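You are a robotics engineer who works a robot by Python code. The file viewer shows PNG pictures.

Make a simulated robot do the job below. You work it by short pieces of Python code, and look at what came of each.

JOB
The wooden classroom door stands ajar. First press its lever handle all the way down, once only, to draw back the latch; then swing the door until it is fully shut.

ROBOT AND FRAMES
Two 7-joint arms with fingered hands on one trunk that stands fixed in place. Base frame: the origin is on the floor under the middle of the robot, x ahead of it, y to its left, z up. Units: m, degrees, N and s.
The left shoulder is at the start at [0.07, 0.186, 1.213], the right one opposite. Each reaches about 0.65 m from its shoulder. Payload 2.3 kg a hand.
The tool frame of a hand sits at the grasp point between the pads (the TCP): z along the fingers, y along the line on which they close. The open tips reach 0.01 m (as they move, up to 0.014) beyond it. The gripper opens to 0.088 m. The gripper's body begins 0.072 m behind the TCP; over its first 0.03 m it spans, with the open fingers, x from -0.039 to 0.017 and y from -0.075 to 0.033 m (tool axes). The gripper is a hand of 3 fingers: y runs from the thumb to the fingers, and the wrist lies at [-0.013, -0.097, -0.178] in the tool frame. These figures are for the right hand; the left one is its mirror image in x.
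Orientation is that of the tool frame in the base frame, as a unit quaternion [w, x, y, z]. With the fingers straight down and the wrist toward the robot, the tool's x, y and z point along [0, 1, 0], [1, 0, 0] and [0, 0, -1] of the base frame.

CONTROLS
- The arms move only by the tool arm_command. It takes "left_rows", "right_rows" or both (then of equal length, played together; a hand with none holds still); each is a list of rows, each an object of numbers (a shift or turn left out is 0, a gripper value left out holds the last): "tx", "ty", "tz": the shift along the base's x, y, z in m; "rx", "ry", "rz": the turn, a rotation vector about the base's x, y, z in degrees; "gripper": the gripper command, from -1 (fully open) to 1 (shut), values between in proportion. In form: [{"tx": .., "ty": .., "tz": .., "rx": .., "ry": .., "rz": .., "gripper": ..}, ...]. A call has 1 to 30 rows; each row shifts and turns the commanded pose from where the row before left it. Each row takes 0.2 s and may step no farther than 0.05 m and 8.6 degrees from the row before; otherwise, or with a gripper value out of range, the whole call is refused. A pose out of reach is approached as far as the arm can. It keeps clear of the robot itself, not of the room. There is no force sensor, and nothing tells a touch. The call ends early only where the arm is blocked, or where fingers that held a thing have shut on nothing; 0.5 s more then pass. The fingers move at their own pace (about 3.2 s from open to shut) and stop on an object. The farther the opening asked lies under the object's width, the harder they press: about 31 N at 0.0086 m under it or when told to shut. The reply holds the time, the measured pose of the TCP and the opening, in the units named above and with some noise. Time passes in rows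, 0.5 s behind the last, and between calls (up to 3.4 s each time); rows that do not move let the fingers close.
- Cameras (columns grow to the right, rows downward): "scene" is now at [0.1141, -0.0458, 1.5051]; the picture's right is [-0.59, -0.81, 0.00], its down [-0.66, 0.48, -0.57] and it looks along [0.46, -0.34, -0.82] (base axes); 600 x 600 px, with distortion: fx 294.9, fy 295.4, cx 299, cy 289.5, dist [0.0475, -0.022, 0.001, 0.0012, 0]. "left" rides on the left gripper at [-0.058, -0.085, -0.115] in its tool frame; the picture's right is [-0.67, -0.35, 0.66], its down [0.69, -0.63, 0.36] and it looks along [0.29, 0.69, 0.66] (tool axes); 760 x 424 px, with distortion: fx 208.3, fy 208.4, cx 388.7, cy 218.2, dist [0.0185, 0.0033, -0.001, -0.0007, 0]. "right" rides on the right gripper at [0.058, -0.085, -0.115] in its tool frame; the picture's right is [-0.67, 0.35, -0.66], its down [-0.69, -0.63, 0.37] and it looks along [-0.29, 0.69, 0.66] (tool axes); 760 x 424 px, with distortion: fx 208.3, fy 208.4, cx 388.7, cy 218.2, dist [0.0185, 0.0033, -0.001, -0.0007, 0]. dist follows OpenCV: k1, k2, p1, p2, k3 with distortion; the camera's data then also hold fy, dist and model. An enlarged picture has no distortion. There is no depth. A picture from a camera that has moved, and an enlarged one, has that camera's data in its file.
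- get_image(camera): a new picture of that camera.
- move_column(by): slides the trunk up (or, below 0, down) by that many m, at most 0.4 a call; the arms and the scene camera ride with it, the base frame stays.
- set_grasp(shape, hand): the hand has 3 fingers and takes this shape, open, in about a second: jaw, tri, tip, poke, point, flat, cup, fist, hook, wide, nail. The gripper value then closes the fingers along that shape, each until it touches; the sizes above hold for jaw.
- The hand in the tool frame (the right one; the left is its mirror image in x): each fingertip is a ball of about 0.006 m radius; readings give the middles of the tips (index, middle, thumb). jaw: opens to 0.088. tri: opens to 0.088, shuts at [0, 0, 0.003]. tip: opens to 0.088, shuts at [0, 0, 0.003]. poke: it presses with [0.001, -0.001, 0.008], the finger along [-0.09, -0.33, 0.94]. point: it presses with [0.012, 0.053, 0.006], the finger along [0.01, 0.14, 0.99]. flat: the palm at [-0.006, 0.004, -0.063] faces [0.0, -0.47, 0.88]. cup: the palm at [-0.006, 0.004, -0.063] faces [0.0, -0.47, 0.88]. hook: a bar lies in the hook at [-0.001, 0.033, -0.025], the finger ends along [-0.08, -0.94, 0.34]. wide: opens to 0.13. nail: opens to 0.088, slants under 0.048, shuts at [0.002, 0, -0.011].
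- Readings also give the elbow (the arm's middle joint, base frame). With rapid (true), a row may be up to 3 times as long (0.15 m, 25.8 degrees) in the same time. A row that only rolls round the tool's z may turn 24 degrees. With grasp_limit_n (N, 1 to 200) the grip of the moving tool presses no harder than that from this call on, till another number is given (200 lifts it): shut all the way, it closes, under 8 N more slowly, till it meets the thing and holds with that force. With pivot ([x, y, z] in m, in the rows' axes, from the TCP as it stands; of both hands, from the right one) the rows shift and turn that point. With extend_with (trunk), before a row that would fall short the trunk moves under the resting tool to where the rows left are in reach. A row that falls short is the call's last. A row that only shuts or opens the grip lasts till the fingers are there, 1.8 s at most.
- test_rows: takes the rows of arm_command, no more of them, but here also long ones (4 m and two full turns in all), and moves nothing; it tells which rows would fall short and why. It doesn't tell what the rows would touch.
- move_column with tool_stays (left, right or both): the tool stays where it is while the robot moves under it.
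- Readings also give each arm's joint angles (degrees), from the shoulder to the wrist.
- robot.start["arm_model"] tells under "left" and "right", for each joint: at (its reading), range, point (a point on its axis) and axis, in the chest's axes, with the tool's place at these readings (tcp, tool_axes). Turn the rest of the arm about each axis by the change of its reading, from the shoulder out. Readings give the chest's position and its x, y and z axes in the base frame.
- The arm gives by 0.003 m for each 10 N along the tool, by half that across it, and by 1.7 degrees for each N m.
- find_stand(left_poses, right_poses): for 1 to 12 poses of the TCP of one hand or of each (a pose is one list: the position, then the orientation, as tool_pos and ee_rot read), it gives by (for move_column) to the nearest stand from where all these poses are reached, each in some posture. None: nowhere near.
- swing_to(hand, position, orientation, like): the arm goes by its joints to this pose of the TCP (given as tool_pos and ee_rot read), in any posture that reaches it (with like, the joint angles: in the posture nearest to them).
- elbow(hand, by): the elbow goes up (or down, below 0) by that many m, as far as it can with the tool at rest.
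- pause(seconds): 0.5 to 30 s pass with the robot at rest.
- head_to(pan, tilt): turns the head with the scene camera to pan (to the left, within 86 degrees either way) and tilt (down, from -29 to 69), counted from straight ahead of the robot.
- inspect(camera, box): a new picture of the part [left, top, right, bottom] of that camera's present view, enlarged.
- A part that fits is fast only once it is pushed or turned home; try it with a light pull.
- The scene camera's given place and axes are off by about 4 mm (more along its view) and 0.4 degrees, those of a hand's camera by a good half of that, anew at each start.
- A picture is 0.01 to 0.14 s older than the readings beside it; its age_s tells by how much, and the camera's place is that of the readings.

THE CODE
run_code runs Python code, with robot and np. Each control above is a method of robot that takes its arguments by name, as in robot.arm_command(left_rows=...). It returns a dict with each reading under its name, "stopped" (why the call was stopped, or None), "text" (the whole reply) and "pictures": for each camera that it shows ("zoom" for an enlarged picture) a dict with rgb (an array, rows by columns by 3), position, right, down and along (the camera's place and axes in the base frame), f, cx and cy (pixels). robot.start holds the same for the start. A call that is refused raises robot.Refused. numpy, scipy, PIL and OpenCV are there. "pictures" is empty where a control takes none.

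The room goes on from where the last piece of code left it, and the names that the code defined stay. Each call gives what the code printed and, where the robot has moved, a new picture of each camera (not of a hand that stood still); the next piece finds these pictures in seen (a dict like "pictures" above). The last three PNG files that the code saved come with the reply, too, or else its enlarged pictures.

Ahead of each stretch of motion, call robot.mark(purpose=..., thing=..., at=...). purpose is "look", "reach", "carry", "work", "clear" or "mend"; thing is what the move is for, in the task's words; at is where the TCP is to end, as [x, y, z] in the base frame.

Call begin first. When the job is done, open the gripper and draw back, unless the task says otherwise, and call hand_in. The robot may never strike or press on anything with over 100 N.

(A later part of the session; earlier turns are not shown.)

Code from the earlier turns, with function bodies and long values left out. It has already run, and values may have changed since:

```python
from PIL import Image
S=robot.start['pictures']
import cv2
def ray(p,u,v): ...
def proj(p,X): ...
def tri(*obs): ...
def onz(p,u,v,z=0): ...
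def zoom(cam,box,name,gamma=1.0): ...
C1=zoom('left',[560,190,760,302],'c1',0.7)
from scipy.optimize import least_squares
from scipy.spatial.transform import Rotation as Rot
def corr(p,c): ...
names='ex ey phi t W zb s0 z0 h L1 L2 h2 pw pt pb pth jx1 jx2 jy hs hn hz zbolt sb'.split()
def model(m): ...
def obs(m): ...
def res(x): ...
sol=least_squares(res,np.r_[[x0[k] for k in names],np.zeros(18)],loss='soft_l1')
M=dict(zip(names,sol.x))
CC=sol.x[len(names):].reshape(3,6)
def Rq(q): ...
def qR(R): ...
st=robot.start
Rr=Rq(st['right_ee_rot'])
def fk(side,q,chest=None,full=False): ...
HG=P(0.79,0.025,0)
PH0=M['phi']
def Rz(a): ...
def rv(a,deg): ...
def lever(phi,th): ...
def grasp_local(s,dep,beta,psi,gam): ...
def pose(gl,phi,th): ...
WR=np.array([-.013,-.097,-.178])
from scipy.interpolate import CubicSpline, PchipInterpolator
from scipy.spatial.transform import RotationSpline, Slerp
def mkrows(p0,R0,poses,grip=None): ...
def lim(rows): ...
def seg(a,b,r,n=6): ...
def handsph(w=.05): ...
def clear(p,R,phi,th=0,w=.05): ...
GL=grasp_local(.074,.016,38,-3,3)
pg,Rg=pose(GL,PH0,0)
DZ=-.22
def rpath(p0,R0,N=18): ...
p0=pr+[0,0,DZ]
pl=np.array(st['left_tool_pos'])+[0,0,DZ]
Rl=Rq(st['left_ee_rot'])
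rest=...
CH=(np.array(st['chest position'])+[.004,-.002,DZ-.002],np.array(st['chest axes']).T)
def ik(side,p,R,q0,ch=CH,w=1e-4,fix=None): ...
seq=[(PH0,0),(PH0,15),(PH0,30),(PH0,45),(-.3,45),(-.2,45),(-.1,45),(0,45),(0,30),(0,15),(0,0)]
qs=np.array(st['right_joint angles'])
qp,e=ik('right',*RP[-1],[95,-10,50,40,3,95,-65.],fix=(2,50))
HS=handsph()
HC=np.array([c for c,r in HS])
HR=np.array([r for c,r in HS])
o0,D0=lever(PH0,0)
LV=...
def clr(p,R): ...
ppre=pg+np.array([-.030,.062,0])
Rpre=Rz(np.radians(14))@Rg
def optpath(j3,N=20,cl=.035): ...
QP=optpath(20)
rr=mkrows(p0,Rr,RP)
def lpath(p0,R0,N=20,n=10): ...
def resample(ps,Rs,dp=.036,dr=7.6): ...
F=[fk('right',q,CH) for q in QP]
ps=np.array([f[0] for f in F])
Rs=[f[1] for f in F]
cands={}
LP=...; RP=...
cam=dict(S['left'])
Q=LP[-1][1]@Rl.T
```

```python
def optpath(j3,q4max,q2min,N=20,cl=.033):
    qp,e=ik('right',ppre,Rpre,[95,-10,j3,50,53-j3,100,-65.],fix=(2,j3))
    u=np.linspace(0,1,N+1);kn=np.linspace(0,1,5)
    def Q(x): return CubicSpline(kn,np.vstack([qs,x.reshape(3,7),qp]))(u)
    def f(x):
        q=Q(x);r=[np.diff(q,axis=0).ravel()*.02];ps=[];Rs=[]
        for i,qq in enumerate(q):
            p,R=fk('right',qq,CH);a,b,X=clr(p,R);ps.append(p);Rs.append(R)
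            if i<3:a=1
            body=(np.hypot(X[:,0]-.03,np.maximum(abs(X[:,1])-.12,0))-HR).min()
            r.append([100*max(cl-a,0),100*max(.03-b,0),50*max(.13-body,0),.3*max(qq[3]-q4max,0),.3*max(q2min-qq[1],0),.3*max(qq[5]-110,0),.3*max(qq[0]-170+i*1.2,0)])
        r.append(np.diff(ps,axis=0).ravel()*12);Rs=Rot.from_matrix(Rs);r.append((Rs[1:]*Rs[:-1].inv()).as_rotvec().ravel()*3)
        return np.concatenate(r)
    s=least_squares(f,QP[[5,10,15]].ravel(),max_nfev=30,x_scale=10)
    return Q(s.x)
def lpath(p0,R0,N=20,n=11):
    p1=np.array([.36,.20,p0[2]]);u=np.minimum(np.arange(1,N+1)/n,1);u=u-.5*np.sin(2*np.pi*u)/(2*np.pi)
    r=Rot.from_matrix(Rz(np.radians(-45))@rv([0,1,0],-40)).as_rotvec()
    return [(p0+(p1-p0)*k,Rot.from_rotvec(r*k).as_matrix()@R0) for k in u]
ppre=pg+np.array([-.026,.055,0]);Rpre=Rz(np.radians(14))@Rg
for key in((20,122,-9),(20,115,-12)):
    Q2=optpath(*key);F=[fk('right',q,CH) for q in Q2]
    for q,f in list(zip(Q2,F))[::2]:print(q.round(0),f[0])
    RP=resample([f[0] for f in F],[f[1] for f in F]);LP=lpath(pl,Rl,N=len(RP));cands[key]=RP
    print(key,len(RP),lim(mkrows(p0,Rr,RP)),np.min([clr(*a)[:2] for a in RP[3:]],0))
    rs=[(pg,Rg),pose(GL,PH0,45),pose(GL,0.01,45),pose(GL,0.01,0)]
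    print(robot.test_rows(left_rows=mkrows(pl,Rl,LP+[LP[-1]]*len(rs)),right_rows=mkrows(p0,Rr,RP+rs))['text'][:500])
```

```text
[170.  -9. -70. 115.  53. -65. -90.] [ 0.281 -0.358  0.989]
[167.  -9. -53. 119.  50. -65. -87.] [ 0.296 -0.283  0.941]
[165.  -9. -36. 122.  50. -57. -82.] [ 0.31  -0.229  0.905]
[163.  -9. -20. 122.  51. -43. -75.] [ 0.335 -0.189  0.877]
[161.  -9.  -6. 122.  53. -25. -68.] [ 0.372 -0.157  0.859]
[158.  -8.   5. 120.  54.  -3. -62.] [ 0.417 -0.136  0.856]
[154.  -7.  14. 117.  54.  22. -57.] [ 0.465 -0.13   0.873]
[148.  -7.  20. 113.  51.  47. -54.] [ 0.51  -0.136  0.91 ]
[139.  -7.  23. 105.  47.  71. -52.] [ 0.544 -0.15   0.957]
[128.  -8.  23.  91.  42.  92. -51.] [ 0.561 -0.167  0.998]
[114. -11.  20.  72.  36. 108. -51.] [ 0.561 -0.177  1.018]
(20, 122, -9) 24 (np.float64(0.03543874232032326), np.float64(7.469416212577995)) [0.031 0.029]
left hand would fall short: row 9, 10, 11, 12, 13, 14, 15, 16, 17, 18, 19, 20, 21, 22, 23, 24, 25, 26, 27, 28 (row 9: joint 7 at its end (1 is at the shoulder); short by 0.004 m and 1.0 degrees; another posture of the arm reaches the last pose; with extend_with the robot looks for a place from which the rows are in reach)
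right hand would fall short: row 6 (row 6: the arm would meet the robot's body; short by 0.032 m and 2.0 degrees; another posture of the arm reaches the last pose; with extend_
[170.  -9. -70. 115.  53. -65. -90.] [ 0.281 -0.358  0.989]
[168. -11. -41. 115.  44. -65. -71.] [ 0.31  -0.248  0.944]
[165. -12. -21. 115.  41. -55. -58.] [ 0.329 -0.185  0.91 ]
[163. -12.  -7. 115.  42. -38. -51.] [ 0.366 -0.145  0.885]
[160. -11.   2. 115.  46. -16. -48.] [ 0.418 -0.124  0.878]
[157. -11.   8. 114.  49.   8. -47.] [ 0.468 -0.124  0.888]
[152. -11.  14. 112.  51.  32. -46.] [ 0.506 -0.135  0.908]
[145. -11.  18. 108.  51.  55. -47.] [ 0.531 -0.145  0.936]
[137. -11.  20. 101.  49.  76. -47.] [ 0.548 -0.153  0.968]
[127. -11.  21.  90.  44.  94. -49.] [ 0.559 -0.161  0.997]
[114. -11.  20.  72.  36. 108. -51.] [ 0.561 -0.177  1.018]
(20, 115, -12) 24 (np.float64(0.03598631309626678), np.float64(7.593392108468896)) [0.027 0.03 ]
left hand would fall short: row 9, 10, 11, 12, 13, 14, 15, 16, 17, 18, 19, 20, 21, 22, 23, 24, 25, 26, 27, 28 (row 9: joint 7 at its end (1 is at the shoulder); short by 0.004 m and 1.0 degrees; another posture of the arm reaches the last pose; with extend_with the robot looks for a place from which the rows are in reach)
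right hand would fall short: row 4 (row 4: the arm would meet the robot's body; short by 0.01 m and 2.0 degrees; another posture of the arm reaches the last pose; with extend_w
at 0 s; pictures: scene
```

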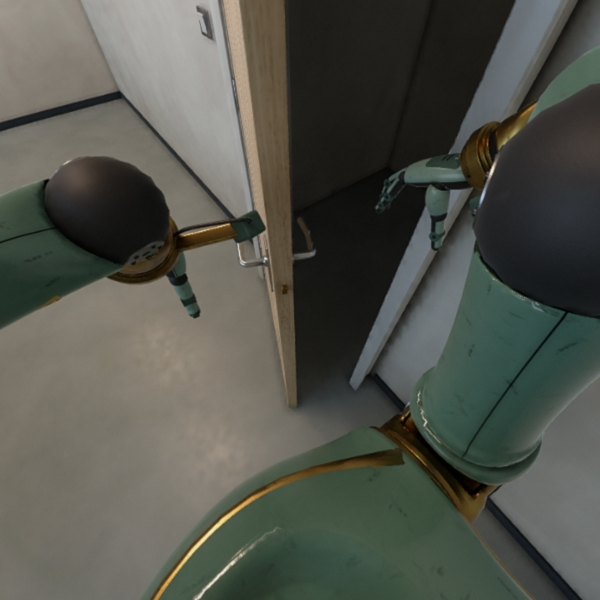

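```python
CAM=np.array([.058,-.085,-.115])
for key in(0,(20,122,-9),(20,115,-12)):
    print(key)
    for i,(p,R) in enumerate(cands[key][:11]):print(i+1,p,'cam',p+R@CAM,'wr',p+R@WR,'z',R[:,2],'y',R[:,1])
```

```text
0
1 [ 0.277 -0.345  0.984] cam [ 0.194 -0.294  1.104] wr [ 0.187 -0.367  1.165] z [-0.037  0.025 -0.999] y [ 0.998  0.044 -0.036]
2 [ 0.27  -0.318  0.975] cam [ 0.192 -0.28   1.103] wr [ 0.196 -0.357  1.161] z [-0.116  0.073 -0.991] y [ 0.985  0.134 -0.106]
3 [ 0.268 -0.288  0.965] cam [ 0.197 -0.264  1.1  ] wr [ 0.212 -0.342  1.153] z [-0.197  0.108 -0.975] y [ 0.959  0.228 -0.168]
4 [ 0.275 -0.257  0.952] cam [ 0.211 -0.242  1.092] wr [ 0.236 -0.319  1.142] z [-0.263  0.111 -0.958] y [ 0.924  0.316 -0.217]
5 [ 0.292 -0.23   0.939] cam [ 0.23  -0.217  1.079] wr [ 0.26  -0.293  1.129] z [-0.286  0.083 -0.955] y [ 0.899  0.368 -0.237]
6 [ 0.315 -0.207  0.927] cam [ 0.248 -0.191  1.065] wr [ 0.28  -0.264  1.119] z [-0.266  0.041 -0.963] y [ 0.893  0.387 -0.23 ]
7 [ 0.34  -0.185  0.917] cam [ 0.266 -0.164  1.051] wr [ 0.295 -0.234  1.109] z [-0.211 -0.    -0.978] y [ 0.904  0.38  -0.195]
8 [ 0.367 -0.164  0.91 ] cam [ 0.283 -0.136  1.036] wr [ 0.305 -0.204  1.1  ] z [-0.13  -0.04  -0.991] y [ 0.926  0.353 -0.136]
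9 [ 0.395 -0.146  0.907] cam [ 0.3   -0.108  1.022] wr [ 0.312 -0.174  1.09 ] z [-0.029 -0.08  -0.996] y [ 0.95   0.307 -0.052]
10 [ 0.419 -0.135  0.907] cam [ 0.315 -0.087  1.01 ] wr [ 0.316 -0.15   1.081] z [ 0.072 -0.122 -0.99 ] y [0.967 0.252 0.039]
11 [ 0.44  -0.13   0.909] cam [ 0.329 -0.072  0.999] wr [ 0.319 -0.132  1.072] z [ 0.165 -0.168 -0.972] y [0.972 0.196 0.131]
(20, 122, -9)
1 [ 0.284 -0.345  0.98 ] cam [ 0.2   -0.294  1.099] wr [ 0.194 -0.367  1.161] z [-0.034  0.024 -0.999] y [ 0.998  0.048 -0.033]
2 [ 0.29  -0.316  0.962] cam [ 0.211 -0.279  1.089] wr [ 0.216 -0.355  1.147] z [-0.109  0.069 -0.992] y [ 0.984  0.147 -0.098]
3 [ 0.295 -0.287  0.943] cam [ 0.223 -0.262  1.077] wr [ 0.239 -0.339  1.131] z [-0.188  0.095 -0.978] y [ 0.957  0.241 -0.161]
4 [ 0.301 -0.257  0.924] cam [ 0.236 -0.241  1.063] wr [ 0.261 -0.318  1.114] z [-0.258  0.098 -0.961] y [ 0.923  0.321 -0.215]
5 [ 0.31  -0.229  0.905] cam [ 0.25  -0.217  1.046] wr [ 0.283 -0.292  1.096] z [-0.306  0.078 -0.949] y [ 0.89   0.377 -0.256]
6 [ 0.325 -0.203  0.886] cam [ 0.265 -0.188  1.028] wr [ 0.3  -0.26  1.08] z [-0.314  0.037 -0.949] y [ 0.875  0.399 -0.274]
7 [ 0.345 -0.178  0.87 ] cam [ 0.28  -0.157  1.008] wr [ 0.313 -0.226  1.065] z [-0.277 -0.013 -0.961] y [ 0.884  0.389 -0.26 ]
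8 [ 0.371 -0.157  0.859] cam [ 0.295 -0.126  0.99 ] wr [ 0.322 -0.192  1.053] z [-0.196 -0.064 -0.978] y [ 0.913  0.353 -0.206]
9 [ 0.397 -0.143  0.855] cam [ 0.309 -0.101  0.975] wr [ 0.326 -0.165  1.044] z [-0.091 -0.109 -0.99 ] y [ 0.945  0.304 -0.12 ]
10 [ 0.421 -0.135  0.857] cam [ 0.322 -0.084  0.964] wr [ 0.328 -0.145  1.037] z [ 0.016 -0.151 -0.988] y [ 0.966  0.256 -0.023]
11 [ 0.442 -0.131  0.863] cam [ 0.335 -0.071  0.956] wr [ 0.329 -0.13   1.031] z [ 0.121 -0.193 -0.974] y [0.974 0.213 0.079]
(20, 115, -12)
1 [ 0.287 -0.343  0.983] cam [ 0.205 -0.291  1.103] wr [ 0.198 -0.364  1.165] z [-0.042  0.024 -0.999] y [ 0.998  0.04  -0.041]
2 [ 0.297 -0.31   0.971] cam [ 0.222 -0.271  1.1  ] wr [ 0.226 -0.347  1.158] z [-0.131  0.07  -0.989] y [ 0.985  0.122 -0.122]
3 [ 0.304 -0.278  0.958] cam [ 0.238 -0.249  1.094] wr [ 0.253 -0.326  1.148] z [-0.224  0.092 -0.97 ] y [ 0.959  0.199 -0.203]
4 [ 0.31  -0.245  0.943] cam [ 0.255 -0.223  1.086] wr [ 0.28  -0.3    1.136] z [-0.317  0.091 -0.944] y [ 0.921  0.269 -0.283]
5 [ 0.317 -0.214  0.927] cam [ 0.27  -0.193  1.072] wr [ 0.303 -0.268  1.122] z [-0.382  0.061 -0.922] y [ 0.883  0.319 -0.345]
6 [ 0.329 -0.185  0.91 ] cam [ 0.283 -0.162  1.055] wr [ 0.32  -0.234  1.106] z [-0.398  0.019 -0.917] y [ 0.864  0.345 -0.368]
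7 [ 0.349 -0.159  0.894] cam [ 0.295 -0.132  1.036] wr [ 0.33  -0.202  1.091] z [-0.348 -0.015 -0.937] y [ 0.878  0.345 -0.332]
8 [ 0.376 -0.139  0.882] cam [ 0.308 -0.107  1.017] wr [ 0.335 -0.176  1.078] z [-0.247 -0.036 -0.968] y [ 0.915  0.32  -0.246]
9 [ 0.403 -0.127  0.878] cam [ 0.321 -0.089  1.003] wr [ 0.338 -0.157  1.068] z [-0.128 -0.053 -0.99 ] y [ 0.951  0.278 -0.137]
10 [ 0.428 -0.122  0.879] cam [ 0.333 -0.077  0.992] wr [ 0.339 -0.144  1.06 ] z [-0.01  -0.073 -0.997] y [ 0.973  0.229 -0.027]
11 [ 0.451 -0.122  0.882] cam [ 0.346 -0.069  0.982] wr [ 0.34  -0.134  1.052] z [ 0.102 -0.103 -0.989] y [0.981 0.177 0.083]
at 0 s; pictures: none, as the robot has not moved
```

```python
def lpath(p0,R0,N=20,n=11,yaw=-35,pit=-30,p1=(.36,.19,0)):
    p1=np.array([p1[0],p1[1],p0[2]+p1[2]]);u=np.minimum(np.arange(1,N+1)/n,1);u=u-.5*np.sin(2*np.pi*u)/(2*np.pi)
    r=Rot.from_matrix(Rz(np.radians(yaw))@rv([0,1,0],pit)).as_rotvec()
    return [(p0+(p1-p0)*k,Rot.from_rotvec(r*k).as_matrix()@R0) for k in u]
for key in(0,(20,122,-9),(20,115,-12)):
    full=[(p0,Rr)]+cands[key]
    for dp in(.032,.028,.024):
        RP=resample([f[0] for f in full],[f[1] for f in full],dp=dp,dr=8.2);LP=lpath(pl,Rl,N=len(RP))
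        rs=[(pg,Rg),pose(GL,PH0,45),pose(GL,0.01,45),pose(GL,0.01,0)][:30-len(RP)]
        t=robot.test_rows(left_rows=mkrows(pl,Rl,LP+[LP[-1]]*len(rs)),right_rows=mkrows(p0,Rr,RP+rs))
        print(key,dp,len(RP),t['text'].split('left fingertips')[0][:200])
```

```text
0 0.032 23 right hand would fall short: row 6 (row 6: the arm would meet the robot's body; short by 0.03 m and 3.0 degrees; another posture of the arm reaches the last pose; with extend_with the robot looks for 
0 0.028 25 every row is in reach

0 0.024 26 right hand would fall short: row 7, 9 (row 7: the arm would meet the robot's body; short by 0.023 m and 2.0 degrees; another posture of the arm reaches the last pose; with extend_with the robot looks 
(20, 122, -9) 0.032 24 every row is in reach

(20, 122, -9) 0.028 25 every row is in reach

(20, 122, -9) 0.024 27 right hand would fall short: row 9 (row 9: the arm would meet the robot's body; short by 0.023 m and 2.0 degrees; another posture of the arm reaches the last pose; with extend_with the robot looks for
(20, 115, -12) 0.032 24 right hand would fall short: row 5 (row 5: the arm would meet the robot's body; short by 0.021 m and 3.0 degrees; another posture of the arm reaches the last pose; with extend_with the robot looks for
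(20, 115, -12) 0.028 26 right hand would fall short: row 6 (row 6: the arm would meet the robot's body; short by 0.018 m and 3.0 degrees; another posture of the arm reaches the last pose; with extend_with the robot looks for
(20, 115, -12) 0.024 28 right hand would fall short: row 7 (row 7: the arm would meet the robot's body; short by 0.021 m and 3.0 degrees; the last pose is in reach with the trunk moved by -0.1 m; with extend_with the robot l
at 0 s; pictures: scene
```

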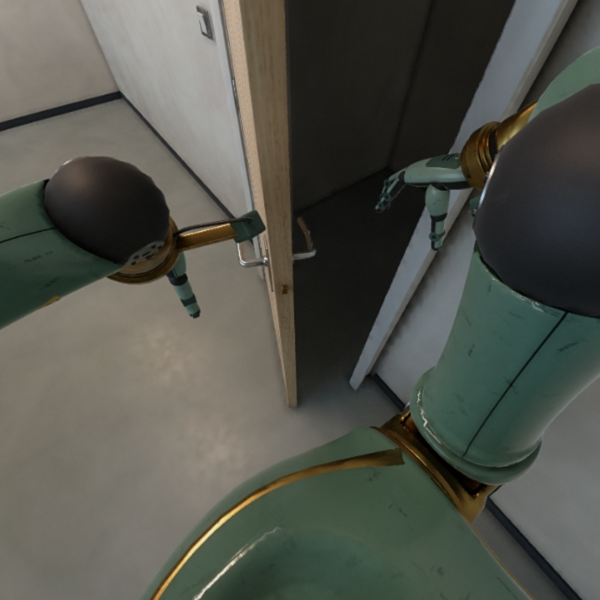

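```python
robot.mark(purpose='reach',thing='lever handle',at=[float(v) for v in p0])
r=robot.move_column(by=DZ);print(r['text'])
```

```text
time_s: 3.2
left_tool_pos: [0.3751, -0.0545, 0.9951]
left_ee_rot: [-0.001, 0.708, 0.707, 0.0]
left_gripper_width: 0.0878
left_shape: jaw
left_fingertips: [[-0.005, 0.0491, 0.0018], [0.0088, 0.0502, 0.0026], [0.0004, -0.0495, 0.0015]]
left_joint angles: [141.1, 0.3, 78.5, 85.4, 105.1, 80.1, -97.6]
left_elbow: [0.2179, 0.1663, 1.1683]
right_tool_pos: [0.2809, -0.3591, 0.9906]
right_ee_rot: [-0.001, 0.708, 0.707, 0.0]
right_gripper_width: 0.0877
right_shape: jaw
right_fingertips: [[0.004, 0.0494, 0.0021], [-0.009, 0.0497, 0.0037], [0.0002, -0.0498, 0.0008]]
right_joint angles: [170.0, -8.9, -69.8, 114.5, 52.9, -65.2, -89.3]
right_elbow: [0.1165, -0.1722, 1.2196]
trunk travel left (down, up): [-0.551, 0.289]
chest position: [0.0034, -0.0015, 0.993]
chest axes: [[1.0, 0.0, -0.0032], [0.0, 1.0, 0.0019], [0.0032, -0.0019, 1.0]]
head pan, tilt: [-35.9, 54.8]
at 3 s; pictures: scene, right, left
```

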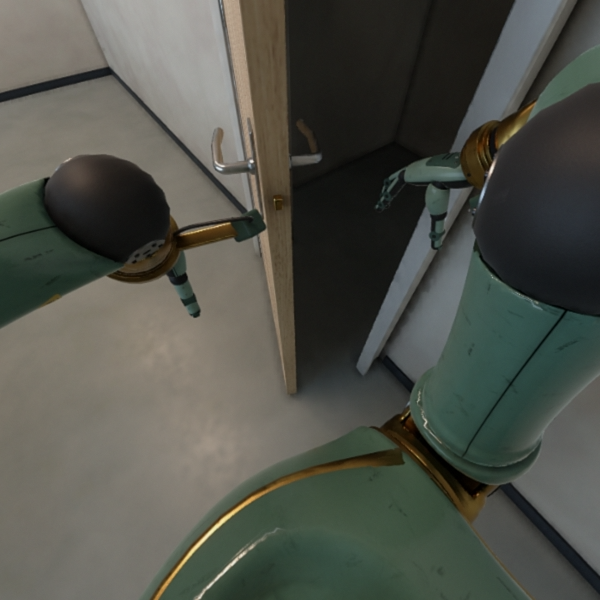

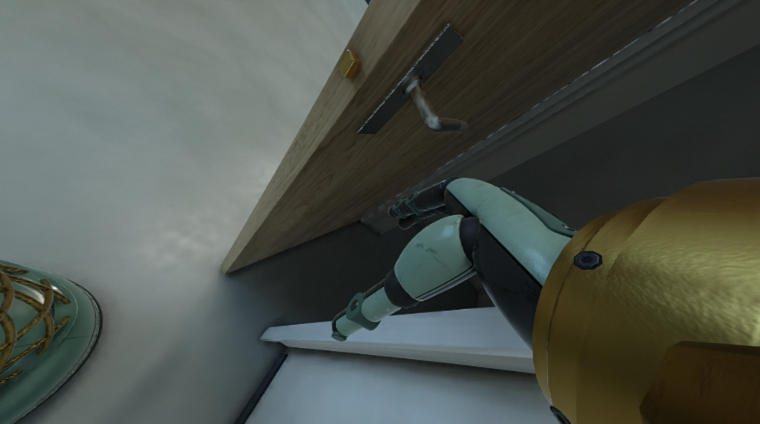

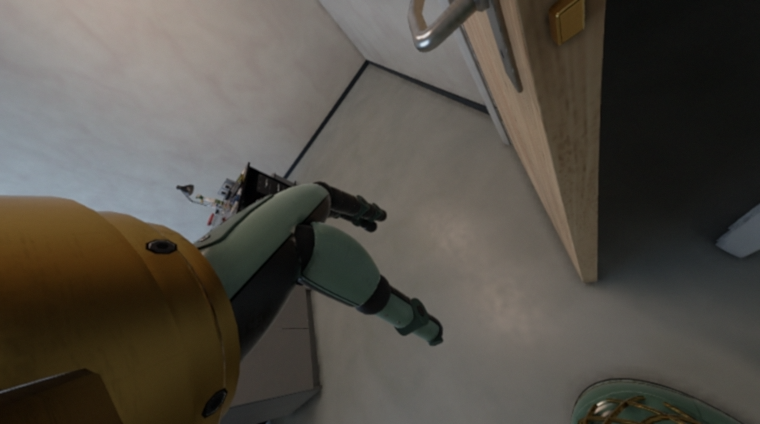

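```python
CI=dict(scene=0,left=1,right=2)
def overlay(cam,box,name,phi=None,ths=(0,),gamma=.7,draw=True):
    phi=PH0 if phi is None else phi
    p=robot.inspect(camera=cam,box=box)['pictures']['zoom'];q=corr(p,CC[CI[cam]])
    im=np.ascontiguousarray((255*(p['rgb']/255.)**gamma).astype(np.uint8))
    def line(X,col):
        X=np.array(X)
        if ((X-q['position'])@q['along']).min()>.01: cv2.polylines(im,[proj(q,X).round().astype(np.int32)],False,col,1,cv2.LINE_AA)
    if draw:
        h=M['h'];dh=M['h2']-h
        for th,col in zip(ths,[(255,0,0),(0,255,0),(0,128,255),(255,255,0),(255,0,255)]*3):
            o,L=lever(phi,th);line([o+L@np.array(a) for a in([M['L2'],dh,0],[M['L1'],0,0],[0,0,0],[0,-2*h,0],[M['L1'],-2*h,0],[M['L2'],-2*h-dh,0])],col)
        o,L=lever(phi,0)
        for sg in(1,-1):line([o+L@np.array([-M['s0'],-h+sg*M['t']/2,z]) for z in(-1.01,-.5,0,.08)],(0,255,255))
        line([HG+[0,0,z] for z in(0,.5,1.1)],(255,0,255))
    Image.fromarray(im).save(name+'.png');return p
D1=overlay('scene',[205,100,330,225],'d1')
D2=overlay('left',[380,0,650,152],'d2')
D3=overlay('right',[290,10,530,144],'d3')
```

```text
at 3 s; pictures: d1.png, d2.png, d3.png
```

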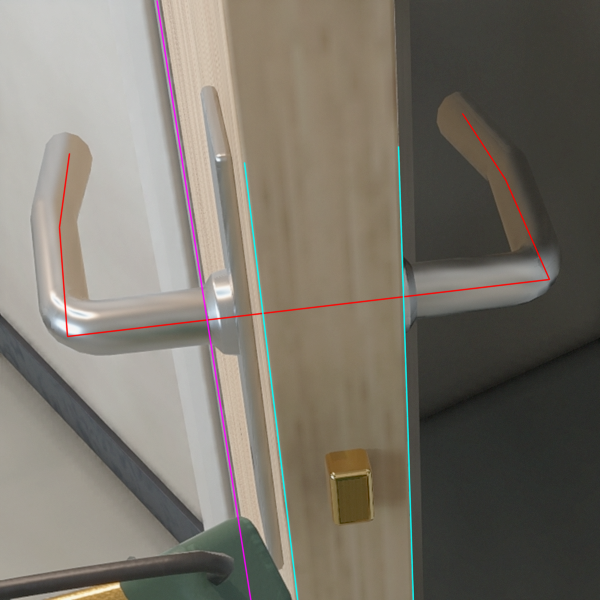

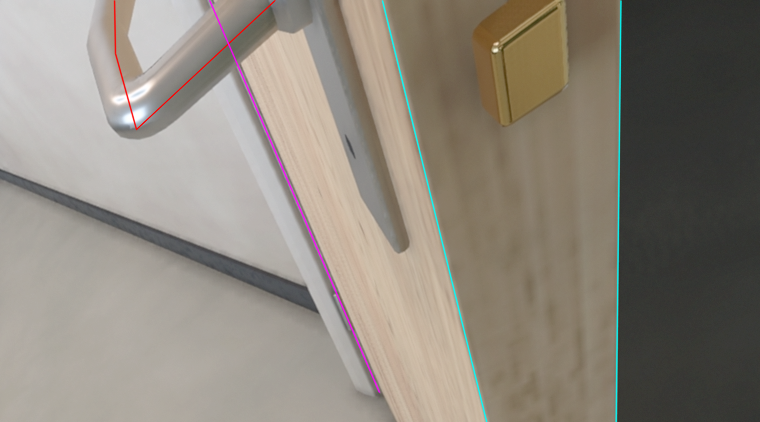

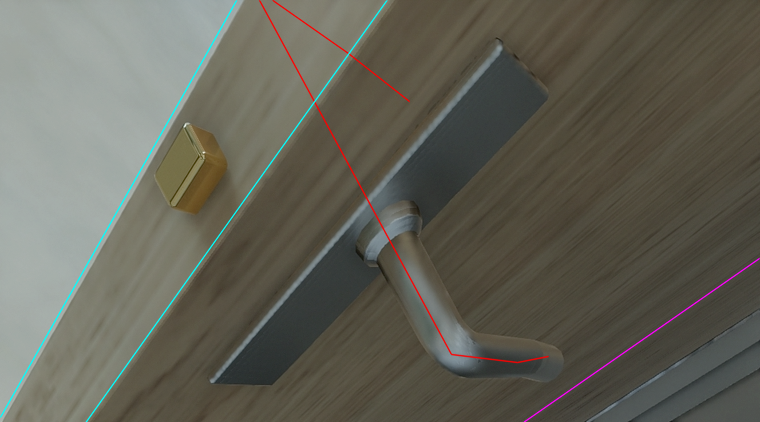

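```python
E1=overlay('left',[440,70,580,150],'e1')
E2=overlay('right',[305,185,431,255],'e2',gamma=.5)
E3=overlay('scene',[195,0,295,100],'e3')
```

```text
at 3 s; pictures: e1.png, e2.png, e3.png
```

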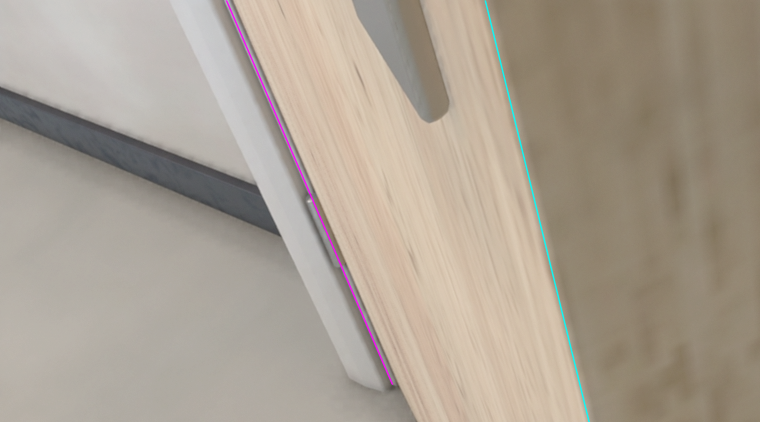

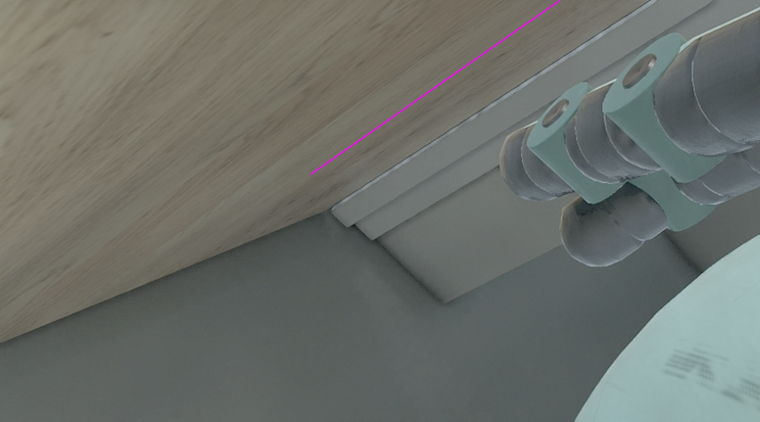

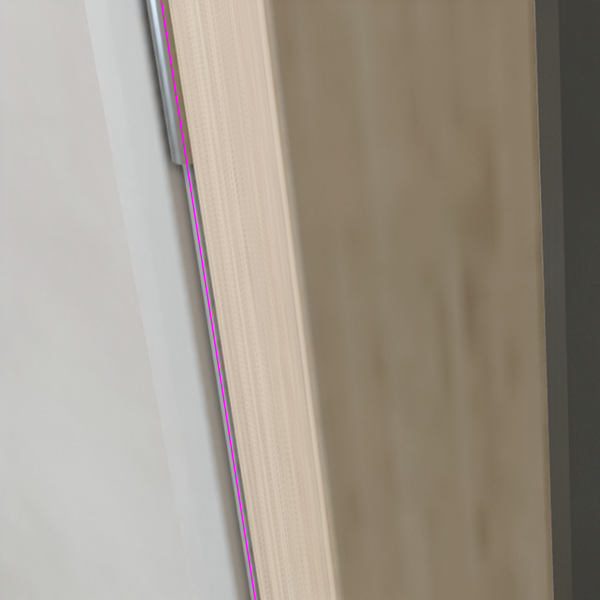

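```python
obs1=obs
def obs(m):
    pts,lines=obs1(m);P=model(m);t=m['t']/2;s0,z0,h=m['s0'],m['z0'],m['h'];po=t+m['pth']
    ne=(P(0,t,.9),P(0,t,1.0));fe=(P(0,-t,.9),P(0,-t,1.0));ax=(P(s0,-h,z0),P(s0,h,z0));hg=(P(m['hs'],m['hn'],.3),P(m['hs'],m['hn'],1.0))
    pts+=[(0,D1,P(s0+m['L2'],m['h2'],z0),69,153),(0,D1,P(s0+m['L2'],-m['h2'],z0),458,114),(0,D1,P(s0+m['L1'],h,z0),55,220),(0,D1,P(s0+m['pw'],po,z0+m['pt']),203,88),(0,D1,P(s0-m['pw'],po,z0+m['pt']),216,156),
    (2,D3,P(s0-m['pw'],-po,z0+m['pt']),503,45),(2,D3,P(s0+m['pw'],-po,z0+m['pt']),549,95),(2,D3,P(s0-m['pw'],-po,z0-m['pb']),212,383),(2,D3,P(s0+m['pw'],-po,z0-m['pb']),272,385),
    (1,E1,P(s0-m['pw'],po,z0-m['pb']),428,123),(1,E1,P(s0+m['pw'],po,z0-m['pb']),357,17),
    (1,E1,P(m['hs'],m['hn'],m['hz']),310,200),(2,E2,P(m['W'],-t,m['zb']),329,209),(1,E1,P(m['W'],t,m['zb']),399,385)]
    lines+=[(0,D1,ax,140,323),(0,D1,ax,195,316),(0,D1,ax,440,287),(1,D2,ax,200,62),(2,D3,ax,412,272),(1,D2,ne,386,0),(1,D2,ne,488,420),(1,D2,fe,620,0),(1,D2,fe,616,420),(2,D3,ne,236,0),(2,D3,ne,0,418),(2,D3,fe,392,0),(2,D3,fe,91,420),(0,E3,hg,153,0),(0,E3,hg,178,162),(1,E1,hg,339,267),(2,E2,(P(0,-t,m['zb']),P(.8,-t,m['zb'])),0,342)]
    return pts,lines
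def res2(x):
    m=dict(zip(names,x));return np.r_[res(x),(m['hs']-m['W']-.002)/.003,(m['zb']-.008)/.004]
sol=least_squares(res2,sol.x,loss='soft_l1')
M=dict(zip(names,sol.x));CC=sol.x[len(names):].reshape(3,6);P=model(M)
print({k:round(float(v),4) for k,v in M.items()});print(CC[:,:3]*1000,np.degrees(CC[:,3:]),np.abs(sol.fun).max())
np.set_printoptions(precision=4)
PH0=M['phi'];PIV=P(M['s0'],M['h'],M['z0']);HG=P(M['hs'],M['hn'],0);print(PH0,PIV,HG)
e2=corr(E2,CC[2]);c1=corr(C1,CC[1])
print('hinge jamb',[onz(e2,*a) for a in((331,209),(346,227),(353,224),(373,240),(445,302))])
print('hinge casing',[onz(corr(E1,CC[1]),*a) for a in((347,377),(382,391))])
print('strike jamb',[onz(c1,*a) for a in((508,265),(510,255),(540,218))])
o,L=lever(0,0);print('shut free edge',o+L@[-M['s0'],-M['h']+.02,0],o+L@[-M['s0'],-M['h']-.02,0])
```

```text
{'ex': 0.4232, 'ey': -0.2314, 'phi': -0.4312, 't': 0.039, 'W': 0.7843, 'zb': 0.0079, 's0': 0.0612, 'z0': 1.0204, 'h': 0.0779, 'L1': 0.0641, 'L2': 0.1113, 'h2': 0.0716, 'pw': 0.0199, 'pt': 0.0592, 'pb': 0.0884, 'pth': 0.005, 'jx1': 0.3507, 'jx2': 0.302, 'jy': -0.5307, 'hs': 0.7865, 'hn': 0.0259, 'hz': 0.2919, 'zbolt': 1.0, 'sb': -0.0054}
[[ 1.959 -0.321 -2.566]
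 [-0.46  -0.306  1.935]
 [-0.145  0.428 -0.471]] [[ 0.088 -0.108 -0.381]
 [-0.379  0.14  -0.049]
 [ 0.029  0.004  0.344]] 2.104916926967025
-0.4312444562467684 [ 0.5114 -0.1862  1.0204] [ 1.1486 -0.5366  0.    ]
hinge jamb [array([ 1.1369, -0.5827,  0.    ]), array([ 1.1331, -0.6099,  0.    ]), array([ 1.1438, -0.6149,  0.    ]), array([ 1.1477, -0.6462,  0.    ]), array([ 1.1568, -0.7661,  0.    ])]
hinge casing [array([ 1.2041, -0.5253,  0.    ]), array([ 1.1555, -0.5294,  0.    ])]
strike jamb [array([ 0.3524, -0.5329,  0.    ]), array([ 0.3582, -0.542 ,  0.    ]), array([ 0.3709, -0.5861,  0.    ])]
shut free edge [ 0.362  -0.5425  1.0204] [ 0.362  -0.5825  1.0204]
at 3 s; pictures: none, as the robot has not moved
```

```python
GL=grasp_local(.074,.016,38,-3,3);pg,Rg=pose(GL,PH0,0)
def cur(r,side='right'): return np.array(r[side+'_tool_pos']),Rq(r[side+'_ee_rot'])
p0,R0=cur(r);pl,Rl=cur(r,'left')
ok=None
for key,dp in(((20,122,-9),.032),((20,122,-9),.028),(0,.028),((20,122,-9),.03),(0,.03)):
    full=[(p0,R0)]+cands[key]
    RP=resample([f[0] for f in full],[f[1] for f in full],dp=dp,dr=8.2);LP=lpath(pl,Rl,N=len(RP))
    rs=[(pg,Rg),pose(GL,PH0,45),pose(GL,0.01,45),pose(GL,0.01,0)][:30-len(RP)]
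    t=robot.test_rows(left_rows=mkrows(pl,Rl,LP+[LP[-1]]*len(rs)),right_rows=mkrows(p0,R0,RP+rs))
    cl=np.min([clear(*a,PH0,w=w) for a in RP for w in(.05,.033)],0)
    print(key,dp,len(RP),t['text'][:100],cl)
    if t['text'].startswith('every row') and cl.min()>.012: ok=key;break
if ok is not None:
    robot.mark(purpose='reach',thing='lever handle',at=[float(v) for v in RP[-1][0]])
    g=np.interp(np.arange(len(RP)),[0,8],[-.9,-.2])
    r=robot.arm_command(left_rows=mkrows(pl,Rl,LP),right_rows=mkrows(p0,R0,RP,g));print(r['text']);print(RP[-1][0],qR(RP[-1][1]))
```

```text
(20, 122, -9) 0.032 24 right hand would fall short: row 7 (row 7: the arm would meet the robot's body; short by 0.021 m and [0.031 0.018 0.12 ]
(20, 122, -9) 0.028 25 every row is in reach
left fingertips at the last pose, as now bent (base frame): [[0.393, 0.163, 1. [0.031 0.018 0.12 ]
time_s: 9.6
left_tool_pos: [0.3605, 0.1923, 0.997]
left_ee_rot: [0.229, 0.858, 0.445, 0.118]
left_gripper_width: 0.0878
left_shape: jaw
left_fingertips: [[-0.005, 0.0491, 0.0018], [0.0088, 0.0502, 0.0026], [0.0004, -0.0495, 0.0015]]
left_joint angles: [143.6, 93.4, 73.2, 132.7, 102.0, 52.3, -167.9]
left_elbow: [0.0781, 0.416, 0.999]
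right_tool_pos: [0.5587, -0.1754, 1.0185]
right_ee_rot: [0.668, 0.654, 0.277, 0.225]
right_gripper_width: 0.0548
right_shape: jaw
right_fingertips: [[0.0048, 0.0313, 0.0045], [-0.0081, 0.0319, 0.0029], [-0.0001, -0.0327, 0.0025]]
right_joint angles: [115.4, -15.3, 12.8, 73.0, 44.0, 105.3, -45.7]
right_elbow: [0.2767, -0.1211, 1.0666]
left joints allow a turn about the tool's z of: [0.0, -340.0]
right joints allow a turn about the tool's z of: [30.0, -50.0]
trunk travel left (down, up): [-0.551, 0.289]
chest position: [0.0051, 0.0019, 0.9942]
chest axes: [[1.0, 0.0, -0.0042], [0.0, 1.0, -0.0022], [0.0042, 0.0022, 1.0]]
head pan, tilt: [-35.9, 54.8]
[ 0.5607 -0.1773  1.0185] [0.6672912429668167, 0.6549523747811619, 0.27489532219556495, 0.22403648288462719]
at 10 s; pictures: scene, right, left
```

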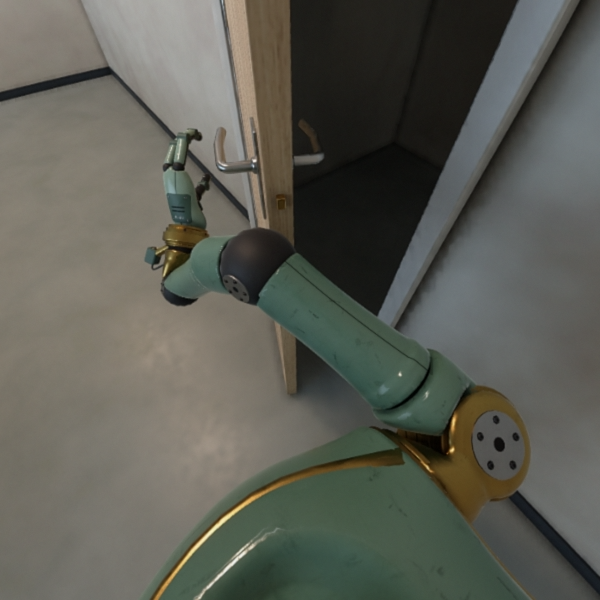

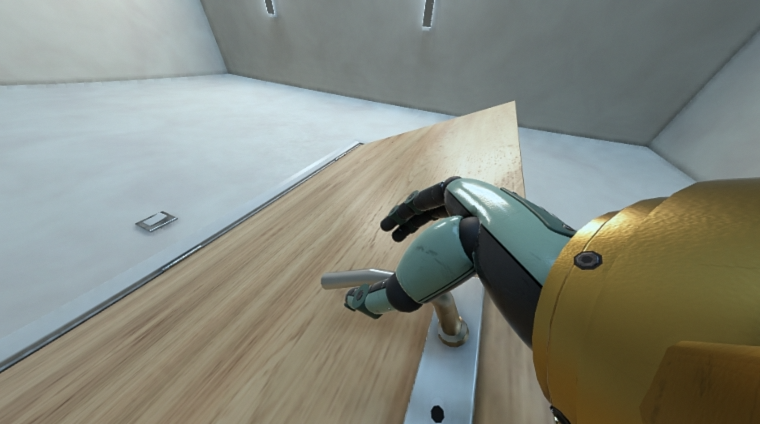

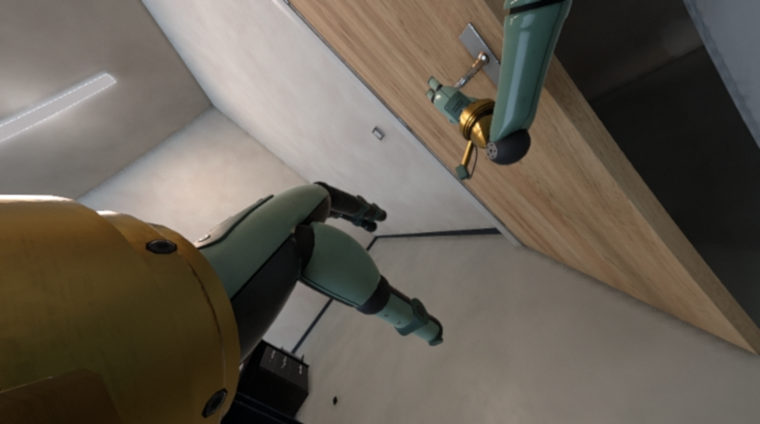

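```python
F1=overlay('scene',[205,100,330,225],'f1')
F2=overlay('right',[290,230,530,364],'f2',gamma=1)
F3=overlay('left',[270,0,720,254],'f3')
```

```text
at 10 s; pictures: f1.png, f2.png, f3.png
```

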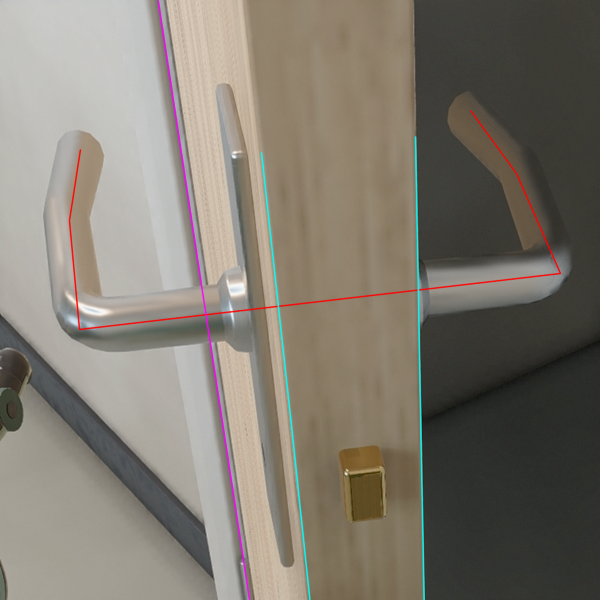

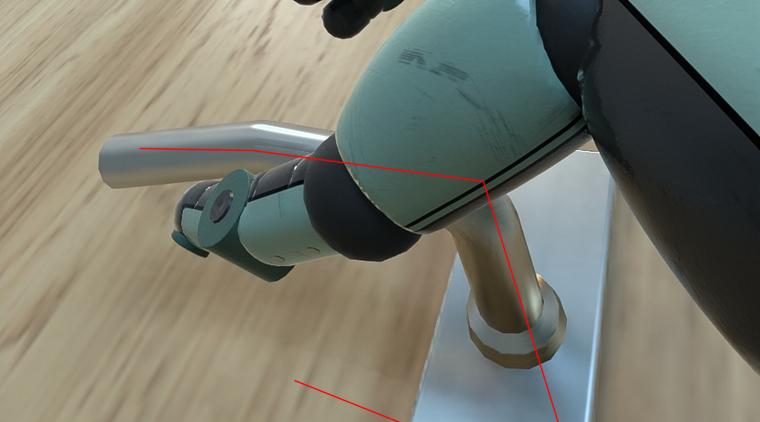

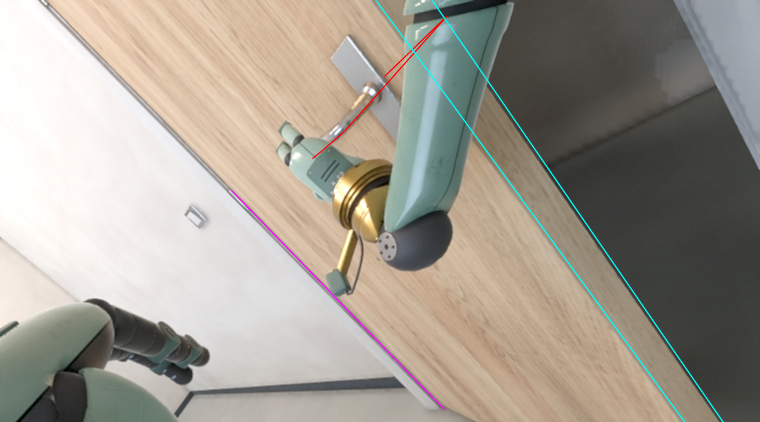

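```python
PIV=PIV+.0012*lever(PH0,0)[1][:,0]
pg,Rg=pose(GL,PH0,0)
pc,Rc=(RP[-1][0]+cur(r)[0])/2,RP[-1][1]
sl=Slerp([0,1],Rot.from_matrix([Rc,Rg]))
path=[(pc+(pg-pc)*k,sl(k).as_matrix()) for k in(.25,.58,.85,1)]
rows=mkrows(pc,Rc,path,[-.2,-.2,-.1,0])+[dict(gripper=1.0)]
t=robot.test_rows(right_rows=rows+mkrows(pg,Rg,[pose(GL,PH0,a) for a in range(5,61,5)]+[pose(GL,f,60) for f in np.linspace(PH0,.01,12)[1:]]));print(t['text'])
if t['text'].startswith('every row'):
    robot.mark(purpose='reach',thing='lever handle',at=[float(v) for v in pg])
    r=robot.arm_command(right_rows=rows);pc,Rc=pg,Rg;print(r['text']);print(pg,qR(Rg))
    G1=overlay('scene',[185,95,335,245],'g1')
    G2=overlay('right',[290,170,530,304],'g2',gamma=.8)
```

```text
every row is in reach
right fingertips at the last pose, as now bent (base frame): [[0.498, -0.498, 0.954], [0.495, -0.509, 0.963], [0.438, -0.506, 0.928]]
time_s: 13.1
left_tool_pos: [0.3609, 0.1914, 0.9979]
left_ee_rot: [0.228, 0.858, 0.445, 0.118]
left_gripper_width: 0.0878
left_shape: jaw
left_fingertips: [[-0.005, 0.0491, 0.0018], [0.0088, 0.0502, 0.0026], [0.0004, -0.0495, 0.0015]]
left_joint angles: [143.6, 93.6, 73.2, 132.7, 102.0, 52.3, -168.0]
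left_elbow: [0.0797, 0.4153, 0.994]
right_tool_pos: [0.587, -0.2316, 1.0179]
right_ee_rot: [0.691, 0.683, 0.194, 0.139]
right_gripper_width: 0.0059
right_shape: jaw
right_fingertips: [[0.0052, 0.011, 0.0026], [-0.0096, 0.0006, 0.0003], [-0.0016, -0.0063, 0.0011]]
right_joint angles: [99.9, -12.1, 7.2, 38.7, 45.7, 96.4, -63.8]
right_elbow: [0.294, -0.1349, 1.0093]
right joints allow a turn about the tool's z of: [0.0, -100.0]
trunk travel left (down, up): [-0.551, 0.289]
chest position: [0.0044, 0.0017, 0.9934]
chest axes: [[1.0, -0.0003, -0.005], [0.0003, 1.0, -0.0013], [0.005, 0.0013, 1.0]]
head pan, tilt: [-35.9, 54.8]
[ 0.5865 -0.2329  1.0203] [0.6895904772037065, 0.6835336149868424, 0.19316808319611786, 0.1411837900303042]
at 13 s; pictures: scene, right, g1.png, g2.png
```

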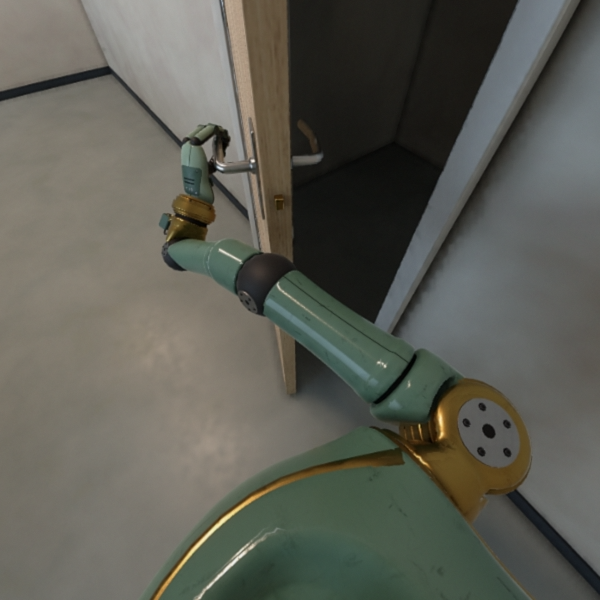

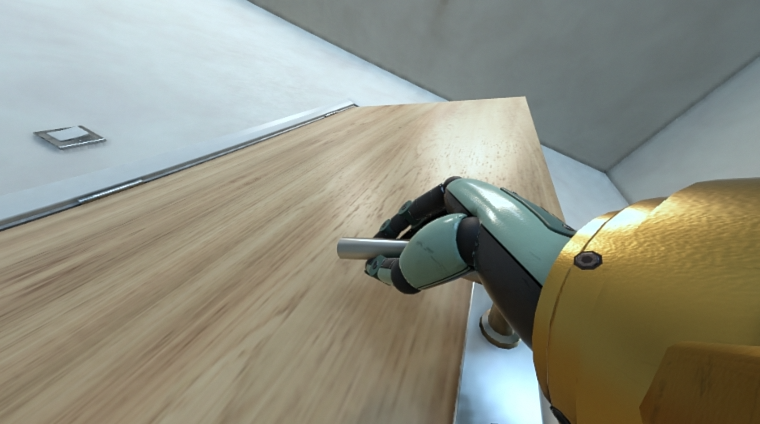

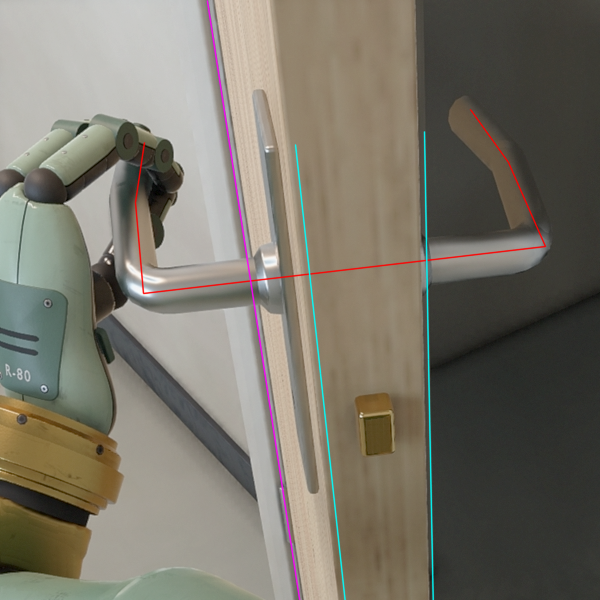

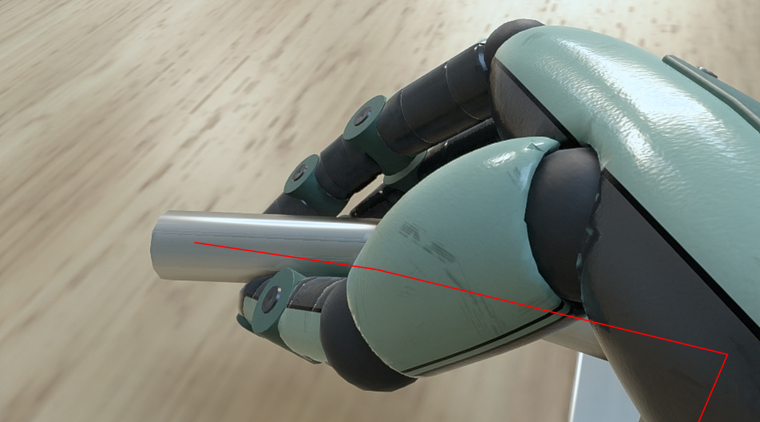

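```python
def go(path,grip=None,**k):
    global pc,Rc,r
    r=robot.arm_command(right_rows=mkrows(pc,Rc,path,grip),**k);pc,Rc=path[-1]
    p,R=cur(r)
    print('stopped',r['stopped'],'t',r['time_s'],'pos',p,'err mm',(p-pc)*1000,'rot err',np.degrees(Rot.from_matrix(R@Rc.T).as_rotvec()))
    print(r['right_gripper_width'],r['right_fingertips'],r['right_joint angles'],r['chest position'])
    if r['stopped'] or 'short' in r['text']:print(r['text'])
path=[pose(GL,PH0,a) for a in(4,10,16,22,26)]
robot.mark(purpose='work',thing='lever handle',at=[float(v) for v in path[-1][0]])
go(path)
G1=overlay('scene',[185,95,335,245],'g1',ths=(16,21,26))
G2=overlay('right',[290,170,530,304],'g2',gamma=.8,ths=(26,))
G3=overlay('scene',[255,175,305,225],'g3',draw=False)
```

```text
stopped None t 14.6 pos [ 0.5771 -0.2266  0.9813] err mm [-1.3982  2.648  -1.0022] rot err [ 0.0772  0.2535 -0.318 ]
0.0021 [[0.0054, 0.0075, 0.0029], [-0.0092, -0.001, 0.0007], [-0.0002, 0.0044, -0.0034]] [116.0, -9.0, 18.4, 63.2, 56.6, 89.3, -72.8] [0.0048, 0.0025, 0.9938]
at 15 s; pictures: scene, right, g1.png, g2.png, g3.png
```

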